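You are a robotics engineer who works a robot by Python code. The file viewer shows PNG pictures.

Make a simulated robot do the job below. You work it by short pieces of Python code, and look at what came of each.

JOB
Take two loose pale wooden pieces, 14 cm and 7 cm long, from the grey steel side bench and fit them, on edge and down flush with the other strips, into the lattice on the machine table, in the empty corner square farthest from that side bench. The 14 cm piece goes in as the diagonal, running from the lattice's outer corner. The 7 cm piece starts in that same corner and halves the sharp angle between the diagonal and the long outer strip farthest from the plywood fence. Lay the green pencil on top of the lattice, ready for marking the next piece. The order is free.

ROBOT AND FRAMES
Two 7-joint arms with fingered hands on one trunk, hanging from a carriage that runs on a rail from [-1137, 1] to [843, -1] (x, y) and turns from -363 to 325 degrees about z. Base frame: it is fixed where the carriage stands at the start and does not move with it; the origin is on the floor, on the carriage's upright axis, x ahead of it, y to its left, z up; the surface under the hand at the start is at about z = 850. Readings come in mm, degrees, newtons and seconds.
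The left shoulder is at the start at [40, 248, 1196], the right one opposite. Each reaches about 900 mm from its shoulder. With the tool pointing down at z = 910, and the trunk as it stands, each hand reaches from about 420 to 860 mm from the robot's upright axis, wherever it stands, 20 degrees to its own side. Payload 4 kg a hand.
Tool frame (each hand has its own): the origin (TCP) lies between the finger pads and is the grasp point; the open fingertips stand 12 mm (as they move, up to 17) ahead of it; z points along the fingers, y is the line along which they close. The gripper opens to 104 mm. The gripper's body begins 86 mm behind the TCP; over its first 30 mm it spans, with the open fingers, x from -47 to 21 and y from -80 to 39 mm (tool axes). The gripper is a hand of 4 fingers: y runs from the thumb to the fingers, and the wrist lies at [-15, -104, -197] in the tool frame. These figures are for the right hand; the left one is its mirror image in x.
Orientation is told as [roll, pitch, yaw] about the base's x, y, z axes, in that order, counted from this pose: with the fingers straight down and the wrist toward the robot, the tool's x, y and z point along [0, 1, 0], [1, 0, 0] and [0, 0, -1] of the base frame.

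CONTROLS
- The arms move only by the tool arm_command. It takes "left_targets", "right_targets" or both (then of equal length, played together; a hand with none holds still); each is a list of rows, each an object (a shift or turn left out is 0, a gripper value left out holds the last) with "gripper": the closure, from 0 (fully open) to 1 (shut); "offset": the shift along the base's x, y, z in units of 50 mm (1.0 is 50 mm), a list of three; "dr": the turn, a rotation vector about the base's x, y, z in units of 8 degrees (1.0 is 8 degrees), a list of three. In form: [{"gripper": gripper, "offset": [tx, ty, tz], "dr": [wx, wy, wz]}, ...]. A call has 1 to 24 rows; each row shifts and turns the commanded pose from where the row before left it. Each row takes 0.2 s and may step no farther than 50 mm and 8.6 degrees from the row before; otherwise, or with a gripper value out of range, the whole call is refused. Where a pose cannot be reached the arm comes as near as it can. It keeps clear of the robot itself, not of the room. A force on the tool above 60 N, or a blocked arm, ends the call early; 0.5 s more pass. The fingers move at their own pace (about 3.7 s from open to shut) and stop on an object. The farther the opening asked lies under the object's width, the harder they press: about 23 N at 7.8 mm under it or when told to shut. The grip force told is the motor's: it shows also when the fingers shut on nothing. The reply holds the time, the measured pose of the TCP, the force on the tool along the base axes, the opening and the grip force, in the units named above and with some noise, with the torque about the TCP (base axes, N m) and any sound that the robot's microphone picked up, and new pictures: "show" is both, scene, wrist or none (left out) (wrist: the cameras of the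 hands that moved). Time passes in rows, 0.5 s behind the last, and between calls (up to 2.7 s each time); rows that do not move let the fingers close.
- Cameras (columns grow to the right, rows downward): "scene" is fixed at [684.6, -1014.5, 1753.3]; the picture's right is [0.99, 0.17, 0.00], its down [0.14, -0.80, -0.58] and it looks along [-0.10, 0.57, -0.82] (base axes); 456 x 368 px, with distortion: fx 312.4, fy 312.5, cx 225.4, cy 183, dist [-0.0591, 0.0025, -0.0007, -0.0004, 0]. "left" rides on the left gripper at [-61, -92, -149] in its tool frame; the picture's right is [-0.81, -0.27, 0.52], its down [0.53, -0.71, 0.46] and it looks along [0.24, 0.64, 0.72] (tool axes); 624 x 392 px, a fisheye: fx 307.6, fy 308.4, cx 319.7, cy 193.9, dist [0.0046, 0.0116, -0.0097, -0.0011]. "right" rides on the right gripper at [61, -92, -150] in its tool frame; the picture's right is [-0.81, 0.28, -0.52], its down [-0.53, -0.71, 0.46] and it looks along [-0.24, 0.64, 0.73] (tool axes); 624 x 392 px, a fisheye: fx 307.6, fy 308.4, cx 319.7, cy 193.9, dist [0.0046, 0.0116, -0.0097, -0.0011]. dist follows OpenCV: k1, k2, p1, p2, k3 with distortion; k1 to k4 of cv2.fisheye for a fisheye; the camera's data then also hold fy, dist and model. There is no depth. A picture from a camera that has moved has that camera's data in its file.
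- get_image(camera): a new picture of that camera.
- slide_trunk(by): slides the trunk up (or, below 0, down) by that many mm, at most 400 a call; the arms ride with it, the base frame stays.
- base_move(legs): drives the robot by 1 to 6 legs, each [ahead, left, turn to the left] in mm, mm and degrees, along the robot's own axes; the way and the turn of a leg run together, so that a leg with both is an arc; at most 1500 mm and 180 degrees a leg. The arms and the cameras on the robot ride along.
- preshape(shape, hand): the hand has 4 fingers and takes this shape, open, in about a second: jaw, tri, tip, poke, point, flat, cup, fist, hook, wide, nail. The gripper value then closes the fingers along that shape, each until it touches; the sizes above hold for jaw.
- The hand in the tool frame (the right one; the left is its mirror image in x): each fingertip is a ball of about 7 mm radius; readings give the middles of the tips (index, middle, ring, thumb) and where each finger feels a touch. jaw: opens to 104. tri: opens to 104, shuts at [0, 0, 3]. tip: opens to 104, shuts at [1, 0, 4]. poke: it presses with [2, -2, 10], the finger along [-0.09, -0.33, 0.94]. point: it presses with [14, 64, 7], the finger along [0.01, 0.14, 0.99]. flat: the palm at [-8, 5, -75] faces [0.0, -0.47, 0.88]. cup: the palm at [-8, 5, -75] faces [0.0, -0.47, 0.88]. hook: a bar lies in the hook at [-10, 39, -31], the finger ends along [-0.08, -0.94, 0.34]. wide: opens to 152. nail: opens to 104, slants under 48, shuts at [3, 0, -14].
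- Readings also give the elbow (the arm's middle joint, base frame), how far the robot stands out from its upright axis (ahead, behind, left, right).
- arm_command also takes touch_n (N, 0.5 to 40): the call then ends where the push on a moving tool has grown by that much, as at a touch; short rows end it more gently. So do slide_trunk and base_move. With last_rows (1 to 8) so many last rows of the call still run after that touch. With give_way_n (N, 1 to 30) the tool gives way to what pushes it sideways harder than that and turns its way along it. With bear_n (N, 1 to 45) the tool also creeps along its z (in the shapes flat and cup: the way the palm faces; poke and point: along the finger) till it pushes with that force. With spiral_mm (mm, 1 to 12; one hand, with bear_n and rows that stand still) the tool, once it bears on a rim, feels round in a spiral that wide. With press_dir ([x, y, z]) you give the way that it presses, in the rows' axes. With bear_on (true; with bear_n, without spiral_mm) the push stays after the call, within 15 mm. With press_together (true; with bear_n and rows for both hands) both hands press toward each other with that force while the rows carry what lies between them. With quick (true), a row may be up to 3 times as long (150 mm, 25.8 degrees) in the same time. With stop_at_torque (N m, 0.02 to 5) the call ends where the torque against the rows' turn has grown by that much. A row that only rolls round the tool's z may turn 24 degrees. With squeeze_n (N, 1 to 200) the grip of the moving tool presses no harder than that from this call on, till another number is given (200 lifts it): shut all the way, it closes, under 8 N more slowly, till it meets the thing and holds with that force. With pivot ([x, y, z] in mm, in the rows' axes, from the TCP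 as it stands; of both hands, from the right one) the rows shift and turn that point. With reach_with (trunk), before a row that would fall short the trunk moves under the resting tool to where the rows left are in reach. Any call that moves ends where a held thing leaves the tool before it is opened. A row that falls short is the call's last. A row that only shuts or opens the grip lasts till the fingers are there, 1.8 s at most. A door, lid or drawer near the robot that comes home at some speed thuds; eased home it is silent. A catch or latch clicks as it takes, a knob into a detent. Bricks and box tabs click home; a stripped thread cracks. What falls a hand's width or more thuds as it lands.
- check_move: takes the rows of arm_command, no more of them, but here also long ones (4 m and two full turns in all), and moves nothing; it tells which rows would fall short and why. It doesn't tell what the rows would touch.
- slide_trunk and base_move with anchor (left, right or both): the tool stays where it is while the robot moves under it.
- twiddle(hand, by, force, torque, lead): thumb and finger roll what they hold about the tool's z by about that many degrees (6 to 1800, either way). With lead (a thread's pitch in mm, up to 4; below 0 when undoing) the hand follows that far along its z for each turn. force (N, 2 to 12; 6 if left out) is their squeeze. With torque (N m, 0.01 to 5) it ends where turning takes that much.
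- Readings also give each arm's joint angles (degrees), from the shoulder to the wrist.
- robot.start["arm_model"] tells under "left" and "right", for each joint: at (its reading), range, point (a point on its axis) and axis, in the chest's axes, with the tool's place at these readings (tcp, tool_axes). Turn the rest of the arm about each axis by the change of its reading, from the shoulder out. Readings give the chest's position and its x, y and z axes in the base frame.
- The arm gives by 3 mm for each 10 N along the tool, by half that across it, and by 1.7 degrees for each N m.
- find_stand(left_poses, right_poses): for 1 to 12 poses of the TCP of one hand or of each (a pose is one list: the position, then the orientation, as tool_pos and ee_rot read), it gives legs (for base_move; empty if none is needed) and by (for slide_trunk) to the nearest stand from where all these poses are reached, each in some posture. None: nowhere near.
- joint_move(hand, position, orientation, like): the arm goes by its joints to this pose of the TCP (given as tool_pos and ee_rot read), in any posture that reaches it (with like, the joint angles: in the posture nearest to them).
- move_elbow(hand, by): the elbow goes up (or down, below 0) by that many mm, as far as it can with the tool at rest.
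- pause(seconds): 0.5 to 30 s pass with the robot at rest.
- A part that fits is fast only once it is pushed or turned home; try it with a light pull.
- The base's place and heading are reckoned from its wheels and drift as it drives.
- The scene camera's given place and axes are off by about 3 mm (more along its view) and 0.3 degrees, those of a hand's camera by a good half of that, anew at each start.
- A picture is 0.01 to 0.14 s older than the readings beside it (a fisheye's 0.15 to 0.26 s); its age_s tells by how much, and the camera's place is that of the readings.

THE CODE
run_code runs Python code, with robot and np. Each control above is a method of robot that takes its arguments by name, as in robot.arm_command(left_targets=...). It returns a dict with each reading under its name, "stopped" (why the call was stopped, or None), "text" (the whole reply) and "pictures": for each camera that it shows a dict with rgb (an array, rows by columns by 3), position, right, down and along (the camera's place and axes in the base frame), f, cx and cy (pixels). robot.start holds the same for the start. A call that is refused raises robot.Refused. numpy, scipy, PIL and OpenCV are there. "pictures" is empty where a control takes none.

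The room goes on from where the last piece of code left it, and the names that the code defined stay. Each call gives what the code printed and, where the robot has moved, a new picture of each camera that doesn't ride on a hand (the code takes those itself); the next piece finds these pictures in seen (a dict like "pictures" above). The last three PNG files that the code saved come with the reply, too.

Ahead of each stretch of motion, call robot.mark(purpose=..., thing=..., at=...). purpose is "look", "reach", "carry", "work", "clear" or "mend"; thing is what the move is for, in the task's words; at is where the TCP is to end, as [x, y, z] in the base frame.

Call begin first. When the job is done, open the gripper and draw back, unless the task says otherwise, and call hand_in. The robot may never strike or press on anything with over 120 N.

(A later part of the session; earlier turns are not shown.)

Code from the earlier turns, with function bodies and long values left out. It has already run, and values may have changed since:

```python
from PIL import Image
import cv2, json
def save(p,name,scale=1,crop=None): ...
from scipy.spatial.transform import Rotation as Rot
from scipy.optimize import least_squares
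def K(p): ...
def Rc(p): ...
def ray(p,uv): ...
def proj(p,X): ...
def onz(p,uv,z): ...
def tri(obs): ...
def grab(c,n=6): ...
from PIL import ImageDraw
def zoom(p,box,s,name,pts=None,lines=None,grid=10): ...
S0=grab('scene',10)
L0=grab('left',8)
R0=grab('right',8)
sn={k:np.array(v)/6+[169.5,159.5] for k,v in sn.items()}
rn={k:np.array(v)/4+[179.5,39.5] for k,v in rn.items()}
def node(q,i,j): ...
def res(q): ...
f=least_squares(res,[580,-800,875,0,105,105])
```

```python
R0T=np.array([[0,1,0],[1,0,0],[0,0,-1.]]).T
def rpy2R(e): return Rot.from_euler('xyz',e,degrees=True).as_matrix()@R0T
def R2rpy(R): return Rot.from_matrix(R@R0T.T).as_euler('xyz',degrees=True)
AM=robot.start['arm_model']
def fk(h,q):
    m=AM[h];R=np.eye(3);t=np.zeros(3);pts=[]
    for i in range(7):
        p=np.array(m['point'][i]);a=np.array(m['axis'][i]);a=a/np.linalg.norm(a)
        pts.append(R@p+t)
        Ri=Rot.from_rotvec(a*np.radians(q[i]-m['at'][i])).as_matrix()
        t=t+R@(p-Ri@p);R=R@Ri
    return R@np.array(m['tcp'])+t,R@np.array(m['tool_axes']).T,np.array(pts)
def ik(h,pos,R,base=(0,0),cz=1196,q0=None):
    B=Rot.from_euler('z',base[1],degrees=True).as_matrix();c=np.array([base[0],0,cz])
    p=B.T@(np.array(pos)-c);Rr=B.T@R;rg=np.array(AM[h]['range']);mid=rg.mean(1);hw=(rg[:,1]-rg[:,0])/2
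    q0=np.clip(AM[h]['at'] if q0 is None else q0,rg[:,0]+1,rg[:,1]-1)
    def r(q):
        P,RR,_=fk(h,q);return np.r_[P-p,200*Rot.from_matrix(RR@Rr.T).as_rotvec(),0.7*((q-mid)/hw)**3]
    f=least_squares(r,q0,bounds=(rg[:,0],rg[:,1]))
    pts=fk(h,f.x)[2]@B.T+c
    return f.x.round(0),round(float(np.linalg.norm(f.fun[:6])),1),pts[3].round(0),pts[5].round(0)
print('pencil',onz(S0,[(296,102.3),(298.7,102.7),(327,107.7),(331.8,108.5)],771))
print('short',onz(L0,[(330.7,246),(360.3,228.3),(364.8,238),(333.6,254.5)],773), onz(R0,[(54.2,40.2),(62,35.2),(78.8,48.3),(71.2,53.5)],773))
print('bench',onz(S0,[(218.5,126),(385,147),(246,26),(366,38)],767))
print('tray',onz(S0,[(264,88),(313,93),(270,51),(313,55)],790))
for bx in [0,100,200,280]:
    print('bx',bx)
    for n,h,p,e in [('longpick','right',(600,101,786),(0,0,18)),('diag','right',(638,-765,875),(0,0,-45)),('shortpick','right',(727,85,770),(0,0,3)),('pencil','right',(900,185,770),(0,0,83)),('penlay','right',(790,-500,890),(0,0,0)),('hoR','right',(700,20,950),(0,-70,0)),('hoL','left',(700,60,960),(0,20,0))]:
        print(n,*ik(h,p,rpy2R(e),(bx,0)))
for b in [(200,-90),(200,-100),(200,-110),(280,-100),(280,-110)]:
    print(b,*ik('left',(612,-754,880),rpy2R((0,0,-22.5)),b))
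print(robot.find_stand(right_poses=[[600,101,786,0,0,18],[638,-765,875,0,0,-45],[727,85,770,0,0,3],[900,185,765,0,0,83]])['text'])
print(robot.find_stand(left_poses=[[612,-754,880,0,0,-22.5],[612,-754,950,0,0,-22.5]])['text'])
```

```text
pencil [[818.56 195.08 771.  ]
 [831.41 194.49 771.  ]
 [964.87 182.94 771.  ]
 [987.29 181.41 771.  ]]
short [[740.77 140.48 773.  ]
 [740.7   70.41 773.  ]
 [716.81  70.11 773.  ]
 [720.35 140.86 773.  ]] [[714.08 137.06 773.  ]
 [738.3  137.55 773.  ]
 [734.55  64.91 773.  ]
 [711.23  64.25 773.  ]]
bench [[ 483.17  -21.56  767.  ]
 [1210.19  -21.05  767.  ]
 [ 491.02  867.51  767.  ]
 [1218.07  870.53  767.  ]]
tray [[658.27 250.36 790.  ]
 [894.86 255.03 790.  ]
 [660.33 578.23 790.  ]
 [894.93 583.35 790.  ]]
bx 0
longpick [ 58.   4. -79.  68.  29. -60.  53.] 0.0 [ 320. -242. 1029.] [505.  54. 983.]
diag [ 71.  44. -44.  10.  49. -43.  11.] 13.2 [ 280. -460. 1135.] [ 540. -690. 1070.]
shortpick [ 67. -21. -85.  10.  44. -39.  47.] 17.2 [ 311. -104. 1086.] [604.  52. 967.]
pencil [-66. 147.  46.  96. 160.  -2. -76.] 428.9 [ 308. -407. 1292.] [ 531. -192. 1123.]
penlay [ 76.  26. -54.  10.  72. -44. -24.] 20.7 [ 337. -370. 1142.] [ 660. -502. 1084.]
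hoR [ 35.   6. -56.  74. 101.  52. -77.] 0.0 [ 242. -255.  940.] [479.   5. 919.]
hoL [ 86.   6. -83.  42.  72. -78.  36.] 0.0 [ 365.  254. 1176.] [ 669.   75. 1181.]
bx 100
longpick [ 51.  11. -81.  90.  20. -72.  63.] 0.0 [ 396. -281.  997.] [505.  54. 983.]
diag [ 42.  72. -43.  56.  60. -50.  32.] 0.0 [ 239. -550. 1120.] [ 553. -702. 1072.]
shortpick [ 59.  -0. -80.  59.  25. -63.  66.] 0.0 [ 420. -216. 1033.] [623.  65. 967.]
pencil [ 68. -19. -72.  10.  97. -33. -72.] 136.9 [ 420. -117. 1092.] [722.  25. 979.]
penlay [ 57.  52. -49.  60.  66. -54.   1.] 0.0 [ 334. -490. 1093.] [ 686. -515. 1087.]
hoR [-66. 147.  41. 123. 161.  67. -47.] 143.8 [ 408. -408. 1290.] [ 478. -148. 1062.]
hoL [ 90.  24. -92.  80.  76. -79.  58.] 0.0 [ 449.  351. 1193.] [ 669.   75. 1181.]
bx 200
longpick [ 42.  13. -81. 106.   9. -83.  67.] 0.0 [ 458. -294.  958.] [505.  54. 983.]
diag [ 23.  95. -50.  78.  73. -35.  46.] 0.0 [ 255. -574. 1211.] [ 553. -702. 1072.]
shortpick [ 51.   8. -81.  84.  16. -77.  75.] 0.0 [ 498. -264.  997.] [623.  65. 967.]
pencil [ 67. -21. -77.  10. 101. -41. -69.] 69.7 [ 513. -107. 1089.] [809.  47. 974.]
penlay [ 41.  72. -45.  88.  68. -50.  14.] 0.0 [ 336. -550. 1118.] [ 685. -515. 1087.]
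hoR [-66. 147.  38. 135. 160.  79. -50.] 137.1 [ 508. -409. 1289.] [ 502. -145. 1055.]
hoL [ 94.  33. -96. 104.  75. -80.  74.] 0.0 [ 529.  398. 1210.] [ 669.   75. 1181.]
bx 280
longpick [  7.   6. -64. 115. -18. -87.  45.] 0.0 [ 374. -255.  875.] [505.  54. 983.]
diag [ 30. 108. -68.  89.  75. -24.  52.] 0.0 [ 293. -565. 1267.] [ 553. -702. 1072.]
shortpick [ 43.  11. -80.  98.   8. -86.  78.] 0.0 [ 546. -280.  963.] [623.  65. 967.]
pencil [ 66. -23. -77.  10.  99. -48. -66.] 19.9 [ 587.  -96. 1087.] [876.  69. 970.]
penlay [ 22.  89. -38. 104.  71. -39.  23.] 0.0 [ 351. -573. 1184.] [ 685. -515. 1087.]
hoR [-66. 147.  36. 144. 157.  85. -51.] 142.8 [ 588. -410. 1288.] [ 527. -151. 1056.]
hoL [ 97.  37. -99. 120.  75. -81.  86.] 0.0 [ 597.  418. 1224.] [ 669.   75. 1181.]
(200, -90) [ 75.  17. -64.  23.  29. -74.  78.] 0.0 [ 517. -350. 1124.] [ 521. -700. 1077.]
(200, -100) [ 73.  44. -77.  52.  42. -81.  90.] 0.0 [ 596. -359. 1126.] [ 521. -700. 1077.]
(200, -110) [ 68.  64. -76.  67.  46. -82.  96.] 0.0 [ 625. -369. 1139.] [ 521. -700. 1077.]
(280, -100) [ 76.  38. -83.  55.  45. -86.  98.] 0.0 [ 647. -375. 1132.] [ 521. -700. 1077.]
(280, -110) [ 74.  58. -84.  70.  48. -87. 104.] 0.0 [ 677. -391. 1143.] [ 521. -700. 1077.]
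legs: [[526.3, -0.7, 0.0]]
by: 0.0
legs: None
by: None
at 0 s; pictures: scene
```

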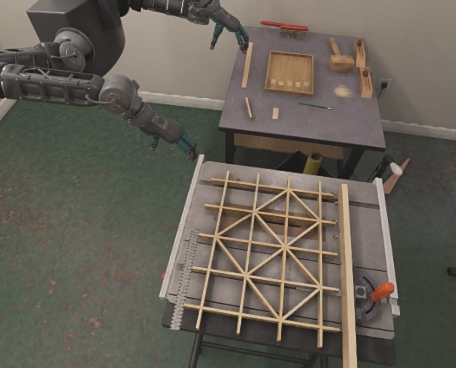

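```python
from scipy.spatial.transform import Slerp
from scipy.interpolate import PchipInterpolator
for yaw in [0,20,40]:
  for th in [45,60,75]:
    for pos in [(900,100,900),(950,100,900),(900,60,950)]:
        Rr=rpy2R((0,-th,yaw));Rl=rpy2R((0,90-th,yaw));pl=np.array(pos)+42*Rr[:,0]+10*Rr[:,1]
        a=ik('right',pos,Rr,(350,0),q0=[35,6,-56,74,101,52,-77]);b=ik('left',pl,Rl,(350,0))
        print(yaw,th,pos,a[0],a[1],a[2],'|',b[0],b[1],b[2])
print('beta')
for yaw in [0,-20,-40]:
  for th in [60,75]:
    for pos in [(900,60,900),(850,0,950)]:
        Rr=rpy2R((0,90-th,yaw));Rl=rpy2R((0,-th,yaw));pl=np.array(pos)+42*Rr[:,0]-10*Rr[:,1]
        a=ik('right',pos,Rr,(350,0));b=ik('left',pl,Rl,(350,0),q0=[35,6,-56,74,101,52,-77])
        print(yaw,th,pos,a[0],a[1],a[2],'|',b[0],b[1],b[2])
```

```text
0 45 (900, 100, 900) [  21.   -0.  -60.   95.  125.   67. -111.] 0.0 [ 523. -221.  900.] | [ 86.  27. -95.  68.  95. -88.  41.] 0.0 [ 693.  366. 1171.]
0 45 (950, 100, 900) [  28.   -1.  -59.   87.  129.   64. -108.] 0.0 [ 556. -214.  917.] | [ 84.  17. -92.  47.  92. -90.  31.] 0.0 [ 708.  311. 1161.]
0 45 (900, 60, 950) [  21.    4.  -56.  106.  131.   69. -119.] 0.0 [ 525. -246.  899.] | [ 92.  22. -97.  67. 100. -90.  44.] 0.0 [ 702.  342. 1201.]
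0 60 (900, 100, 900) [ 20.   1. -63.  89. 104.  64. -94.] 0.0 [ 514. -228.  895.] | [ 84.  35. -92.  86.  80. -80.  52.] 0.0 [ 671.  411. 1168.]
0 60 (950, 100, 900) [ 27.  -0. -63.  81. 108.  62. -91.] 0.0 [ 549. -220.  913.] | [ 84.  28. -90.  72.  81. -80.  44.] 0.0 [ 688.  376. 1162.]
0 60 (900, 60, 950) [  18.    6.  -59.  102.  110.   62. -104.] 0.0 [ 507. -257.  892.] | [ 92.  30. -95.  85.  86. -82.  55.] 0.0 [ 685.  386. 1203.]
0 75 (900, 100, 900) [ 21.   1. -66.  79.  84.  67. -77.] 0.0 [ 517. -223.  897.] | [ 80.  42. -88. 101.  62. -76.  62.] 0.0 [ 647.  443. 1150.]
0 75 (950, 100, 900) [ 28.  -1. -67.  70.  88.  66. -72.] 0.0 [ 554. -212.  917.] | [ 79.  36. -86.  89.  63. -75.  55.] 0.0 [ 665.  417. 1146.]
0 75 (900, 60, 950) [ 18.   7. -61.  93.  87.  61. -85.] 0.0 [ 504. -260.  891.] | [ 89.  37. -92. 100.  69. -78.  66.] 0.0 [ 668.  418. 1192.]
20 45 (900, 100, 900) [  29.   15.  -65.  103.  143.   52. -111.] 0.0 [ 559. -306.  923.] | [ 85.  33. -94.  77.  95. -86.  63.] 0.0 [ 678.  399. 1169.]
20 45 (950, 100, 900) [  35.   13.  -65.   95.  146.   47. -109.] 0.0 [ 587. -297.  941.] | [ 84.  24. -92.  60.  94. -88.  55.] 0.0 [ 696.  355. 1163.]
20 45 (900, 60, 950) [  35.   23.  -65.  113.  153.   56. -113.] 0.0 [ 579. -350.  951.] | [ 91.  28. -96.  76. 100. -88.  67.] 0.0 [ 690.  376. 1200.]
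20 60 (900, 100, 900) [ 19.  12. -60.  97. 110.  40. -92.] 0.0 [ 512. -292.  897.] | [ 86.  38. -94.  92.  80. -82.  75.] 0.0 [ 664.  423. 1174.]
20 60 (950, 100, 900) [ 26.  10. -59.  89. 111.  38. -87.] 0.0 [ 545. -281.  911.] | [ 85.  32. -92.  78.  80. -81.  68.] 0.0 [ 681.  392. 1169.]
20 60 (900, 60, 950) [ 23.  21. -60. 109. 123.  44. -99.] 0.0 [ 528. -338.  915.] | [ 94.  33. -97.  91.  86. -84.  78.] 0.0 [ 679.  398. 1211.]
20 75 (900, 100, 900) [ 20.  11. -63.  87.  79.  47. -62.] 0.0 [ 516. -286.  898.] | [ 85.  41. -94. 104.  62. -82.  87.] 0.0 [ 654.  437. 1170.]
20 75 (950, 100, 900) [ 28.   9. -64.  78.  80.  46. -57.] 0.0 [ 553. -273.  915.] | [ 84.  36. -92.  92.  63. -80.  80.] 0.0 [ 669.  413. 1164.]
20 75 (900, 60, 950) [ 16.  16. -56. 100.  84.  39. -70.] 0.0 [ 496. -316.  895.] | [ 95.  35. -98. 103.  70. -83.  90.] 0.0 [ 673.  408. 1215.]
40 45 (900, 100, 900) [ 61.  29. -95. 103. 149.  38. -82.] 0.0 [ 651. -378. 1050.] | [ 84.  39. -93.  86.  94. -84.  87.] 0.0 [ 661.  427. 1165.]
40 45 (950, 100, 900) [ 66.  26. -97.  94. 148.  33. -74.] 0.0 [ 668. -361. 1069.] | [ 84.  31. -92.  71.  94. -85.  79.] 0.0 [ 681.  390. 1162.]
40 45 (900, 60, 950) [  75.   36. -103.  112.  154.   40.  -76.] 0.0 [ 659. -415. 1117.] | [ 91.  34. -95.  85.  99. -86.  91.] 0.0 [ 676.  405. 1197.]
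40 60 (900, 100, 900) [ 26.  22. -61.  98. 107.  20. -74.] 0.0 [ 542. -347.  925.] | [ 87.  39. -96.  96.  80. -83.  98.] 0.0 [ 661.  429. 1180.]
40 60 (950, 100, 900) [ 28.  17. -55.  88.  96.  12. -65.] 0.0 [ 555. -319.  924.] | [ 87.  33. -95.  83.  81. -83.  91.] 0.0 [ 677.  401. 1176.]
40 60 (900, 60, 950) [ 41.  35. -73. 108. 121.  28. -74.] 0.0 [ 581. -409.  987.] | [ 96.  34. -99.  95.  87. -85. 102.] 0.0 [ 676.  402. 1219.]
40 75 (900, 100, 900) [ 24.  19. -62.  87.  58.  32. -30.] 0.0 [ 533. -328.  914.] | [  90.   37. -101.  105.   67.  -87.  110.] 0.0 [ 666.  421. 1192.]
40 75 (950, 100, 900) [ 32.  16. -64.  77.  57.  34. -23.] 0.0 [ 570. -312.  932.] | [ 89.  33. -99.  93.  67. -85. 103.] 0.0 [ 679.  399. 1184.]
40 75 (900, 60, 950) [ 20.  24. -54.  99.  60.  23. -32.] 0.0 [ 514. -359.  916.] | [ 100.   31. -104.  103.   76.  -87.  113.] 0.0 [ 681.  388. 1239.]
beta
0 60 (900, 60, 900) [-66. 147.  55. 109.  88. -39.  79.] 141.4 [ 658. -404. 1296.] | [  0.  24. -40. 115. 107.  45. -95.] 0.0 [415. 361. 891.]
0 60 (850, 0, 950) [-66. 147.  61. 109.  95. -53.  75.] 71.7 [ 658. -403. 1299.] | [   2.   20.  -50.  123.  109.   55. -107.] 0.0 [419. 337. 884.]
0 75 (900, 60, 900) [-66. 147.  55. 113.  69. -39.  92.] 129.0 [ 658. -404. 1296.] | [  1.  23. -43. 104.  76.  49. -68.] 0.0 [416. 356. 890.]
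0 75 (850, 0, 950) [-66. 147.  61. 115.  76. -53.  87.] 58.4 [ 658. -403. 1299.] | [ -1.  20. -50. 114.  81.  53. -84.] 0.0 [406. 335. 882.]
-20 60 (900, 60, 900) [-66. 147.  55. 109.  89. -42.  99.] 139.1 [ 658. -404. 1296.] | [  9.  40. -43. 113. 109.  28. -76.] 0.0 [452. 440. 940.]
-20 60 (850, 0, 950) [-66. 147.  61. 109.  94. -56.  95.] 69.2 [ 658. -403. 1299.] | [ 17.  41. -57. 125. 122.  44. -91.] 0.0 [483. 442. 951.]
-20 75 (900, 60, 900) [-66. 147.  37. 109. 164.   6.   9.] 193.6 [ 658. -410. 1288.] | [  5.  33. -41. 103.  64.  35. -39.] 0.0 [435. 409. 916.]
-20 75 (850, 0, 950) [-66. 147.  62. 116.  77. -59. 106.] 68.4 [ 658. -402. 1299.] | [  0.  29. -43. 116.  77.  33. -62.] 0.0 [415. 389. 903.]
-40 60 (900, 60, 900) [-66. 147.  55. 110.  90. -44. 117.] 137.7 [ 658. -404. 1296.] | [ 14.  43. -41. 104.  36.  11.   6.] 0.0 [475. 456. 960.]
-40 60 (850, 0, 950) [-66. 147.  61. 110.  95. -59. 114.] 67.7 [ 658. -403. 1299.] | [ 29.  51. -62. 119. 110.  22. -62.] 0.0 [ 513.  483. 1006.]
-40 75 (900, 60, 900) [-66. 147.  56. 114.  76. -50. 125.] 146.6 [ 658. -404. 1297.] | [ 14.  39. -44.  94.  33.  33.   6.] 0.0 [478. 436. 945.]
-40 75 (850, 0, 950) [-66. 147.  62. 116.  81. -64. 123.] 79.3 [ 658. -402. 1300.] | [ 10.  38. -45. 110.  50.  24. -17.] 0.0 [460. 433. 937.]
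at 0 s; pictures: none, as the robot has not moved
```

```python
from scipy.interpolate import CubicSpline
last=dict(robot.start)
def upd(r):
    global last
    last.update({k:v for k,v in r.items() if k!='pictures'});return r
def pose(h): return np.array(last[h+'_tool_pos'],float),rpy2R(last[h+'_ee_rot'])
def st(r=None,hs=('left','right')):
    r=r or last
    print('t',r.get('time_s'),'stopped',r.get('stopped'),'base',r.get('robot x, y, heading'),'chest',r.get('chest position'))
    for h in hs: print(' ',h,*[f"{k}={r.get(h+'_'+k)}" for k in ['tool_pos','ee_rot','contact_force','torque','width','grasp_force','joint angles','elbow']])
    for l in r['text'].split('\n'):
        if any(w in l.lower() for w in ['touch','sound','short','mean']): print('  >',l)
def curve(h,wps,start=None):
    p0,Rs=start or pose(h)
    P=[p0]+[np.array(w[0],float) for w in wps];RR=[Rs]
    for w in wps: RR.append(RR[-1] if w[1] is None else (np.array(w[1]) if np.shape(w[1])==(3,3) else rpy2R(w[1])))
    d=[max(np.linalg.norm(P[i+1]-P[i]),5.5*np.degrees(Rot.from_matrix(RR[i+1]@RR[i].T).magnitude()),1e-3) for i in range(len(wps))]
    s=np.r_[0,np.cumsum(d)];L=s[-1];s=s/L
    cp=PchipInterpolator(s,np.array(P));sl=Slerp(s,Rot.from_matrix(np.array(RR)))
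    return (lambda u:(cp(u),sl(min(max(u,0),1)).as_matrix())),L
def prof(n):
    k=np.arange(n)+.5;v=np.minimum(1,np.minimum(k,n-k)/2.0);return np.r_[0,np.cumsum(v)]/v.sum()
def mkrows(f,n,g=None):
    us=prof(n);rows=[]
    for i in range(n):
        (a,A),(b,B)=f(us[i]),f(us[i+1])
        row={'offset':((b-a)/50).tolist(),'dr':(np.degrees(Rot.from_matrix(B@A.T).as_rotvec())/8).tolist()}
        if g is not None: row['gripper']=float(g)
        rows.append(row)
    return rows
def plan(left=None,right=None,gl=None,gr=None,v=42,n=None,hold=0):
    cs={h:curve(h,w) for h,w in (('left',left),('right',right)) if w}
    L=max(c[1] for c in cs.values())
    if n is None:
        n=1
        while np.diff(prof(n)).max()*L>v:n+=1
    return {h+'_targets':mkrows(c[0],n,gl if h=='left' else gr)+[{'offset':[0,0,0]}]*hold for h,c in cs.items()}
def go(pl,**kw):
    r=upd(robot.arm_command(**pl,**kw));st(r,[k.split('_')[0] for k in pl]);return r
pl=plan(left=[((560,300,1070),(0,-10,-10))],right=[((540,-180,1000),(0,0,9)),((600,101,880),(0,0,18))],gr=0.6)
print(len(pl['left_targets']));print(robot.check_move(**pl)['text'])
```

```text
17
every row is in reach
left fingertips at the last pose, as now bent (base frame): [[617.0, 284.0, 1077.0], [621.0, 300.0, 1077.0], [624.0, 317.0, 1081.0], [504.0, 310.0, 1058.0]]
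right fingertips at the last pose, as now bent (base frame): [[654.0, 125.0, 876.0], [661.0, 109.0, 875.0], [666.0, 93.0, 879.0], [545.0, 83.0, 877.0]]
at 0 s; pictures: scene
```

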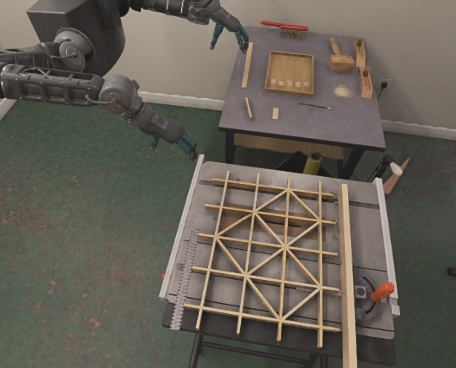

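```python
robot.mark(purpose='reach',thing='14 cm wooden piece',at=[600,101,786])
r=go(pl);print(r['text'])
R1=grab('right');L1=grab('left');S1=grab('scene')
save(R1,'r.png',2);save(L1,'l.png',2)
```

```text
t 4.8 stopped None base [-0.3, -1.4, 0.0] chest [-0.5, 0.6, 1195.7]
  left tool_pos=[562.4, 299.9, 1072.4] ee_rot=[0.0, -9.8, -10.0] contact_force=[-0.3, 0.2, -0.2] torque=[0.01, -0.03, -0.02] width=103.6 grasp_force=0.0 joint angles=[52.4, 67.6, -38.4, 117.6, 60.1, -70.4, 32.9] elbow=[167.7, 541.7, 1128.1]
  right tool_pos=[602.6, 101.2, 879.0] ee_rot=[-0.2, 0.0, 18.0] contact_force=[0.1, -0.1, -0.1] torque=[0.02, -0.02, 0.01] width=41.8 grasp_force=0.0 joint angles=[60.7, 5.0, -69.9, 76.2, 30.3, -72.2, 48.0] elbow=[328.6, -249.6, 1046.3]
time_s: 4.8
left_tool_pos: [562.4, 299.9, 1072.4]
left_ee_rot: [0.0, -9.8, -10.0]
left_contact_force: [-0.3, 0.2, -0.2]
left_torque: [0.01, -0.03, -0.02]
left_width: 103.6
left_grasp_force: 0.0
left_shape: jaw
left_fingertips: [[-6.4, 57.1, 2.3], [11.4, 59.8, 4.6], [28.2, 60.4, 0.2], [-0.5, -59.8, 2.5]]
left_joint angles: [52.4, 67.6, -38.4, 117.6, 60.1, -70.4, 32.9]
left_elbow: [167.7, 541.7, 1128.1]
right_tool_pos: [602.6, 101.2, 879.0]
right_ee_rot: [-0.2, 0.0, 18.0]
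right_contact_force: [0.1, -0.1, -0.1]
right_torque: [0.02, -0.02, 0.01]
right_width: 41.8
right_grasp_force: 0.0
right_shape: jaw
right_fingertips: [[6.2, 27.7, 3.3], [-11.1, 27.3, 4.4], [-27.2, 27.2, 0.2], [0.3, -29.4, 3.1]]
right_joint angles: [60.7, 5.0, -69.9, 76.2, 30.3, -72.2, 48.0]
right_elbow: [328.6, -249.6, 1046.3]
left joints allow a turn about the tool's z of: [190.0, -140.0]
right joints allow a turn about the tool's z of: [70.0, -90.0]
trunk travel left (down, up): [-318.0, 445.0]
robot x, y, heading: [-0.3, -1.4, 0.0]
stands out: [669.0, 94.0, 621.0, 322.0]
chest position: [-0.5, 0.6, 1195.7]
chest axes: [[1.0, -0.0001, 0.0], [0.0001, 1.0, 0.0], [0.0, 0.0, 1.0]]
at 5 s; pictures: scene, r.png, l.png
```

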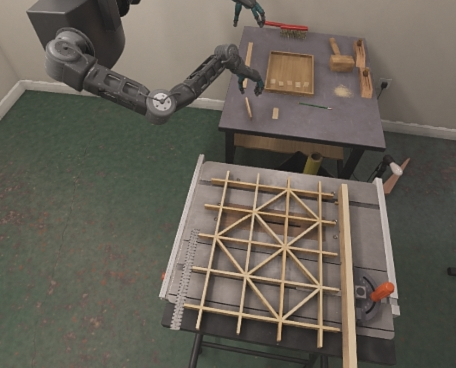

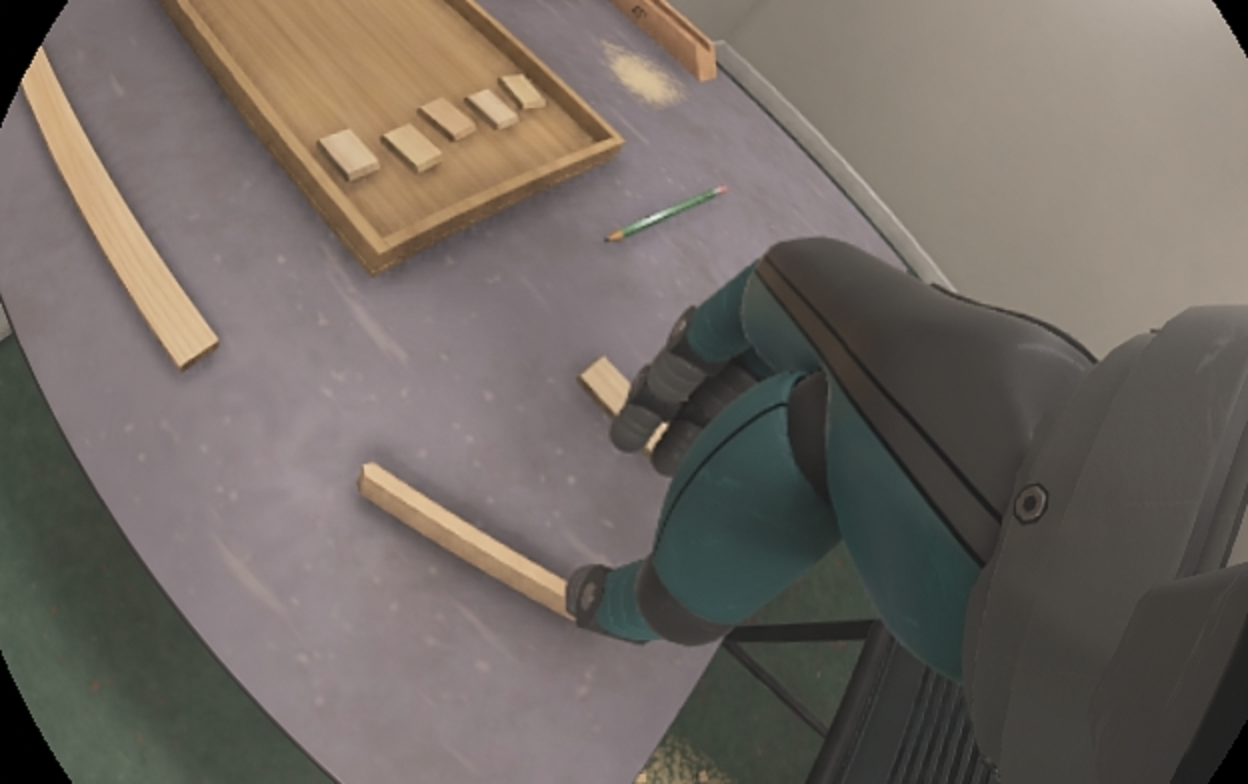

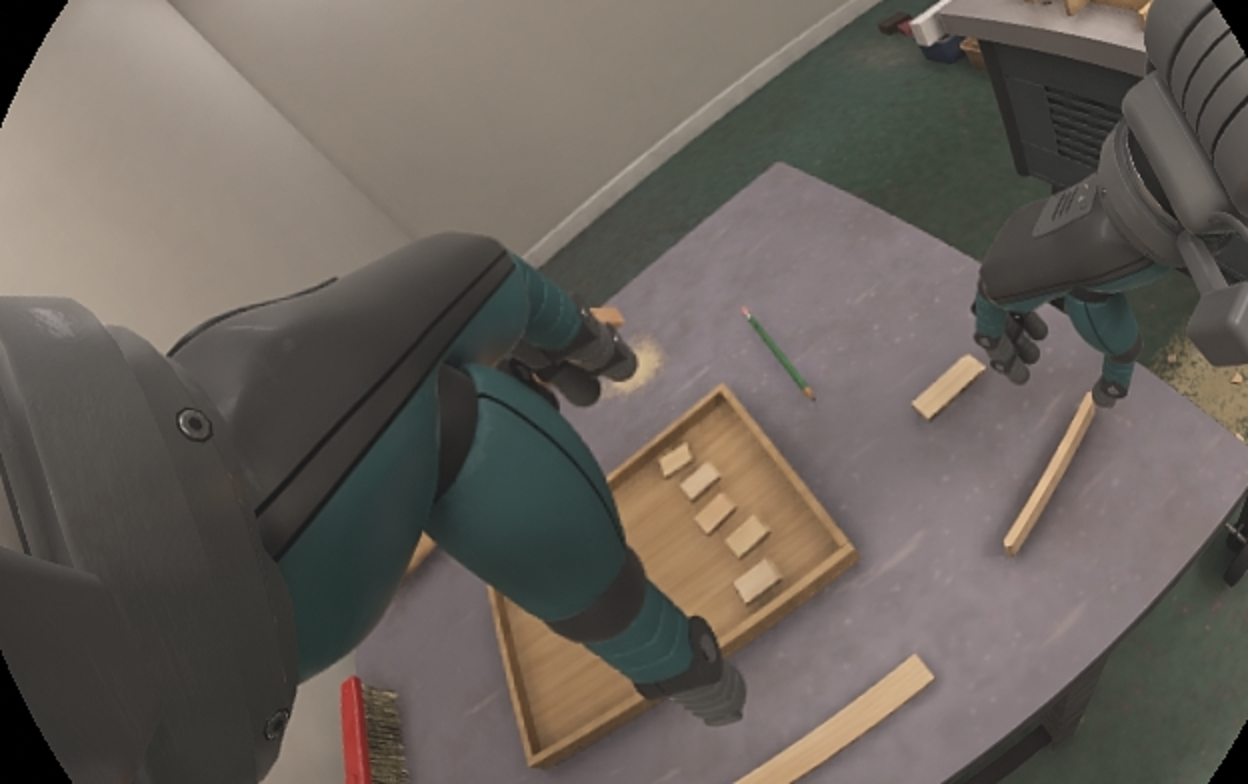

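```python
zoom(R1,(170,220,300,320),9,'a.png');zoom(L1,(445,165,565,285),9,'b.png');zoom(R1,(280,165,345,235),14,'c.png')
```

```text
at 5 s; pictures: a.png, b.png, c.png
```

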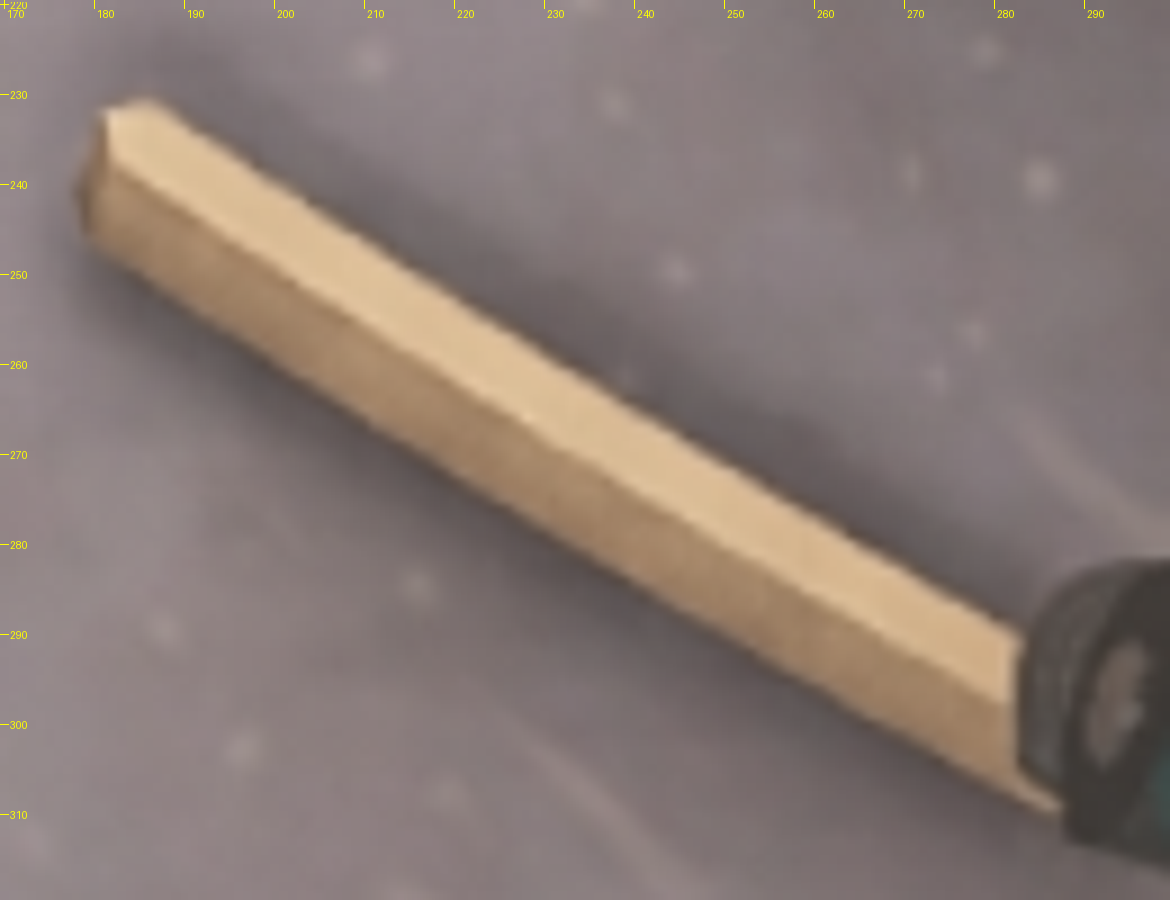

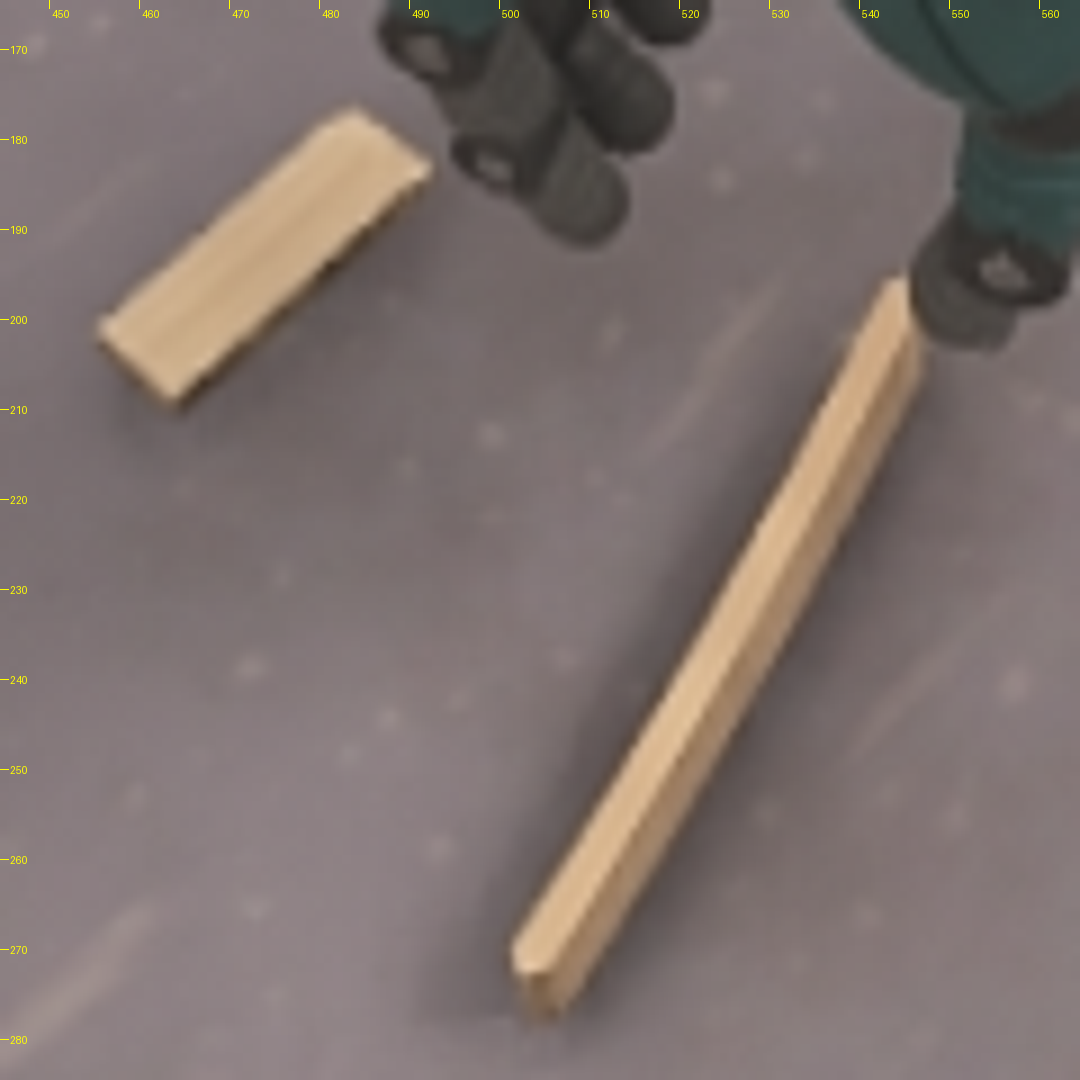

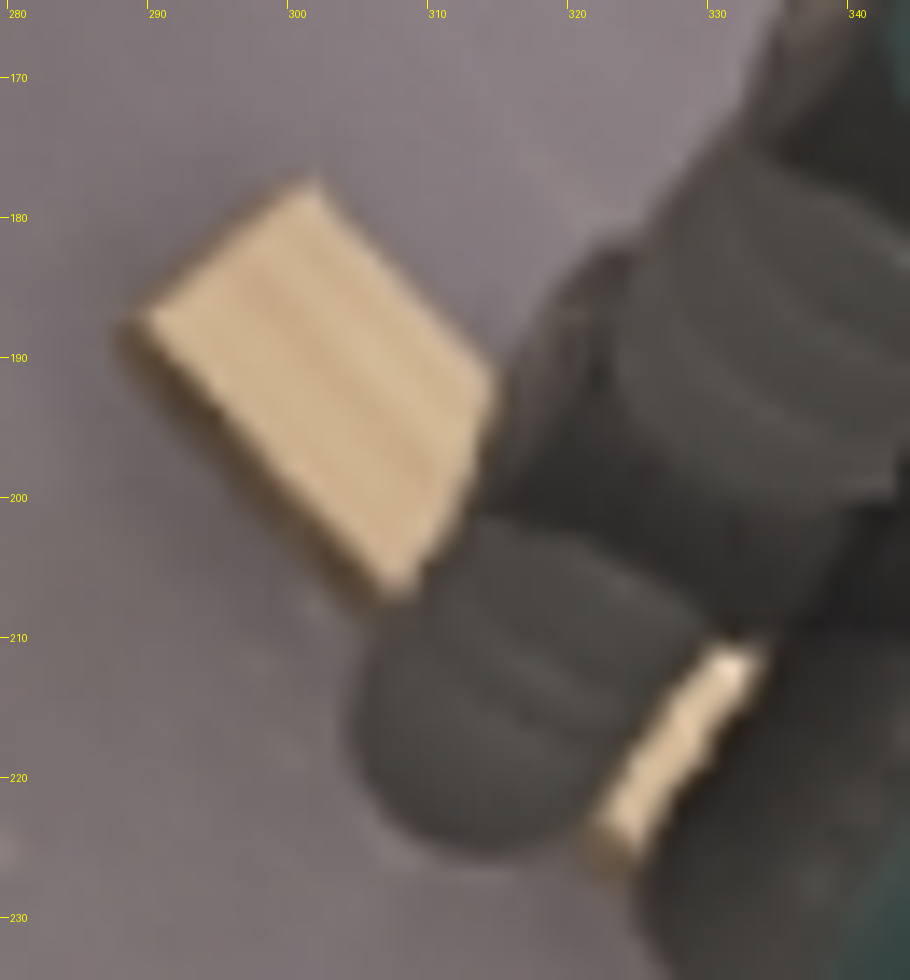

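```python
from scipy.ndimage import map_coordinates, gaussian_filter1d
def prism_edges(poly,h,T,cam):
    # poly ccw in local xy, top at local z=0, bottom z=-h ; T=(R,t). returns ids of visible edges
    R,t=T;c=R.T@(cam-t);n=len(poly);E=[]
    vis=[np.dot([poly[(i+1)%n][1]-poly[i][1],-(poly[(i+1)%n][0]-poly[i][0])],c[:2]-poly[i])>0 for i in range(n)]
    for i in range(n):
        j=(i+1)%n
        if c[2]>0 or vis[i]:E.append((i,j))
        if c[2]<-h or vis[i]:E.append((n+i,n+j))
        if vis[i] or vis[i-1]:E.append((i,n+i))
    return E
def prism_V(poly,h,T):
    poly=np.array(poly);V=np.r_[np.c_[poly,np.zeros(len(poly))],np.c_[poly,-h*np.ones(len(poly))]];return V@T[0].T+T[1]
def longpoly(L,t): return np.array([(L/2,0),(L/2-t/2,t/2),(-L/2+t/2,t/2),(-L/2,0),(-L/2+t/2,-t/2),(L/2-t/2,-t/2)])
def shortpoly(L,t): 
    k=t/2/np.tan(np.radians(22.5));return np.array([(L/2,-t/2),(L/2,t/2),(-L/2+k,t/2),(-L/2,0),(-L/2+k,-t/2)])
Rz=lambda a:Rot.from_euler('z',a,degrees=True).as_matrix()
Rx=lambda a:Rot.from_euler('x',a,degrees=True).as_matrix()
Ry=lambda a:Rot.from_euler('y',a,degrees=True).as_matrix()
def find_edges(p,A,B,w=2.0,step=2.0,margin=1.5,thr=6,dark=85,sign=0,mask=None):
    ln=np.linalg.norm(proj(p,A)-proj(p,B))
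    if ln<2*margin+0.5:return []
    ts=np.linspace(margin/ln,1-margin/ln,max(2,int((ln-2*margin)/step)))
    X=A+np.outer(ts,B-A);uv=proj(p,X);d=proj(p,X+(B-A)*1e-3)-uv;d/=np.linalg.norm(d,axis=1)[:,None];nn=np.c_[-d[:,1],d[:,0]]
    im=p['rgb'].astype(float);s=np.arange(-w-1.5,w+1.51,0.1);out=[]
    g=p.setdefault('spl',None)
    if g is None:
        from scipy.ndimage import spline_filter
        g=p['spl']=[spline_filter(im[...,c],3) for c in range(3)]
    for t,u,n in zip(ts,uv,nn):
        if not(4<u[0]<im.shape[1]-5 and 4<u[1]<im.shape[0]-5):continue
        if mask is not None and mask[int(u[1]),int(u[0])]:continue
        q=u+np.outer(s,n);pr=np.array([map_coordinates(g[c],[q[:,1],q[:,0]],order=3,prefilter=False) for c in range(3)]).T
        wood=pr[:,0]-pr[:,2]
        if wood.max()<30 or ((pr[:,0]<dark)&(wood<14)).any():continue
        gr=np.gradient(pr,0.1,axis=0);m=np.linalg.norm(gr,axis=1)
        if sign:m=m*(np.sign(gr[:,0])==sign)
        m2=np.where(abs(s)<=w,m,0);k=m2.argmax()
        if m2[k]<thr or abs(s[k])>w-0.15:continue
        sel=(abs(s-s[k])<1.0);ww=np.maximum(m[sel]-0.5*m[k],0);s0=(ww*s[sel]).sum()/ww.sum()
        out.append((t,*(u+s0*n),*n))
    return out
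def adj(p,c):
    q=dict(p);R=Rc(p);u,_,vt=np.linalg.svd(R);R=u@vt
    q['position']=np.array(p['position'])+R.T@np.array(c[:3]);R2=Rot.from_rotvec(np.radians(c[3:6])).as_matrix()@R
    q['right'],q['down'],q['along']=R2;return q
def latV(x):
    # per cell (also outside ring) 4 inner corners on the top
    R=Rz(x['la']);V=[]
    for i in range(-1,4):
        for j in range(-1,5):
            t=x['lt']/2;P=x['lp']
            x0,x1,y0,y1=i*P+t,(i+1)*P-t,j*P+t,(j+1)*P-t
            x0=max(x0,-42);y0=max(y0,-42);x1=min(x1,3*P+42);y1=min(y1,4*P+42)
            V+=[(x0,y0,0),(x1,y0,0),(x1,y1,0),(x0,y1,0)]
    return np.array(V)@R.T+[x['lx'],x['ly'],x['lz']]
def latE(cells=None):
    E=[];k=0
    for i in range(-1,4):
        for j in range(-1,5):
            if cells is None or (i,j) in cells:
                if j>=0:E.append((k,k+1))
                if i<3:E.append((k+1,k+2))
                if j<4:E.append((k+2,k+3))
                if i>=0:E.append((k+3,k))
            k+=4
    return E
def objV(o,x):
    if o=='lat':return latV(x)
    if o=='long':return prism_V(*objP(o,x))
    if o=='short':return prism_V(*objP(o,x))
def objP(o,x):
    if o=='long':return longpoly(x['L'],x['t']),x['h'],(Rz(x['a']),np.array([x['x'],x['y'],x['bz']+x['h']]))
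    if o=='short':
        R=Rz(x['sa'])@Rx(90);return shortpoly(x['sL'],x['t']),x['h'],(R,np.array([x['sx'],x['sy'],x['bz']+x['t']/2])+R[:,2]*x['h']/2)
def cpar(x,c):return [x[c+str(i)] for i in range(6)]
def measure(x,views,w):
    M=[]
    for p,c,objs in views:
        find_edges(p,np.array([600,0,800.]),np.array([700,0,800.]))
        q=adj(p,cpar(x,c))
        for o in objs:
            V=objV(o,x);E=latE() if o=='lat' else prism_edges(*objP(o,x),q['position'])
            rows=[]
            for a,b in E:
                rows+=[(a,b,*e) for e in find_edges(q,V[a],V[b],w=w,step=4 if o=='lat' else 2,margin=5 if o=='lat' else 1.2,sign=1 if o=='lat' else 0,dark=60 if o=='lat' else 85)]
            if rows:M.append((p,c,o,np.array(rows)))
    return M
def resid(x,M):
    out=[]
    for p,c,o,m in M:
        V=objV(o,x);A=V[m[:,0].astype(int)];B=V[m[:,1].astype(int)]
        uv=proj(adj(p,cpar(x,c)),A+(B-A)*m[:,2:3]);out.append(((uv-m[:,3:5])*m[:,5:7]).sum(1))
    return out
def solve(x,M,free,pri,resid=None):
    resid=resid or globals()['resid']
    def f(v):
        y=dict(x);y.update(zip(free,v));r=np.concatenate(resid(y,M));r=r/np.sqrt(1+(r/0.5)**2)**0.8
        return np.r_[r/0.6,[(y[k]-m)/s for k,(m,s) in pri.items()]]
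    s=least_squares(f,[x[k] for k in free],diff_step=None);y=dict(x);y.update(zip(free,s.x))
    sd=np.sqrt(np.diag(np.linalg.pinv(s.jac.T@s.jac)));return y,dict(zip(free,sd))
X=dict(lx=585.8,ly=-817.5,lz=883.9,la=.26,lp=105.7,lt=7.5,L=137,t=7.5,h=24,a=108,x=600,y=101,bz=767,sa=88,sL=71,sx=727,sy=103)
for c in 'SLR':
    for i in range(6):X[c+str(i)]=0.
PRI={c+str(i):(0,(3.5 if c=='S' else 1.7) if i<3 else (.3 if c=='S' else .18)) for c in 'SLR' for i in range(6)}
views=[(S0,'S',['lat','long','short']),(L0,'L',['lat','long','short']),(R0,'R',['lat','long','short']),(L1,'L',['long','short']),(R1,'R',['long','short'])]
print(tri([(R1,(181,231.6)),(L1,(504.3,273)),(S0,(245.6,96.4)),(R0,(1.3,60.8))]))
for w in [3,2,1.3,1.0]:
    M=measure(X,views,w);X,SD=solve(X,M,list(X),PRI)
print({k:(round(v,2),round(SD[k],2)) for k,v in X.items()})
print([(m[1],m[2],len(r),round(float(np.median(abs(r))),2)) for m,r in zip(M,resid(X,M))])
def ovl(p,c,objs,box,s,name,x=None):
    x=x or X;q=adj(p,cpar(x,c));Ls=[]
    for o in objs:
        V=objV(o,x);E=latE() if o=='lat' else prism_edges(*objP(o,x),q['position']);Ls+=[(V[a],V[b]) for a,b in E]
    zoom(q,box,s,name,lines=Ls)
ovl(R1,'R',['long','short'],(170,165,345,320),6,'a.png');ovl(L1,'L',['long','short'],(445,165,565,285),8,'b.png');ovl(R0,'R',['lat'],(180,40,460,350),4,'c.png')
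```

```text
(array([581.12, 174.83, 787.51]), [[1.5, 3.1], [0.1, 1.0], [0.6, 0.1], [-1.0, -0.5]])
{'lx': (np.float64(587.23), np.float64(1.12)), 'ly': (np.float64(-821.96), np.float64(1.46)), 'lz': (np.float64(883.79), np.float64(1.25)), 'la': (np.float64(0.39), np.float64(0.05)), 'lp': (np.float64(106.22), np.float64(0.2)), 'lt': (np.float64(7.27), np.float64(0.11)), 'L': (np.float64(127.85), np.float64(1.03)), 't': (np.float64(7.06), np.float64(0.1)), 'h': (np.float64(23.38), np.float64(0.2)), 'a': (np.float64(106.35), np.float64(0.09)), 'x': (np.float64(606.2), np.float64(0.98)), 'y': (np.float64(103.21), np.float64(0.86)), 'bz': (np.float64(759.3), np.float64(1.26)), 'sa': (np.float64(90.01), np.float64(0.39)), 'sL': (np.float64(69.34), np.float64(0.62)), 'sx': (np.float64(732.05), np.float64(1.06)), 'sy': (np.float64(107.52), np.float64(0.99)), 'S0': (np.float64(-1.1), np.float64(2.11)), 'S1': (np.float64(1.65), np.float64(2.12)), 'S2': (np.float64(-1.38), np.float64(2.26)), 'S3': (np.float64(0.06), np.float64(0.1)), 'S4': (np.float64(-0.24), np.float64(0.1)), 'S5': (np.float64(-0.03), np.float64(0.09)), 'L0': (np.float64(0.93), np.float64(1.18)), 'L1': (np.float64(0.34), np.float64(0.9)), 'L2': (np.float64(0.93), np.float64(1.1)), 'L3': (np.float64(0.11), np.float64(0.07)), 'L4': (np.float64(-0.0), np.float64(0.08)), 'L5': (np.float64(-0.26), np.float64(0.05)), 'R0': (np.float64(2.22), np.float64(0.93)), 'R1': (np.float64(-0.67), np.float64(1.13)), 'R2': (np.float64(-1.82), np.float64(1.05)), 'R3': (np.float64(0.21), np.float64(0.07)), 'R4': (np.float64(-0.12), np.float64(0.07)), 'R5': (np.float64(0.03), np.float64(0.03))}
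[('S', 'lat', 334, 0.11), ('S', 'long', 21, 0.18), ('S', 'short', 14, 0.13), ('L', 'lat', 174, 0.07), ('L', 'long', 85, 0.07), ('L', 'short', 38, 0.18), ('R', 'lat', 278, 0.12), ('R', 'long', 63, 0.11), ('R', 'short', 30, 0.14), ('L', 'long', 115, 0.07), ('L', 'short', 57, 0.16), ('R', 'long', 150, 0.11), ('R', 'short', 32, 0.22)]
at 5 s; pictures: a.png, b.png, c.png
```

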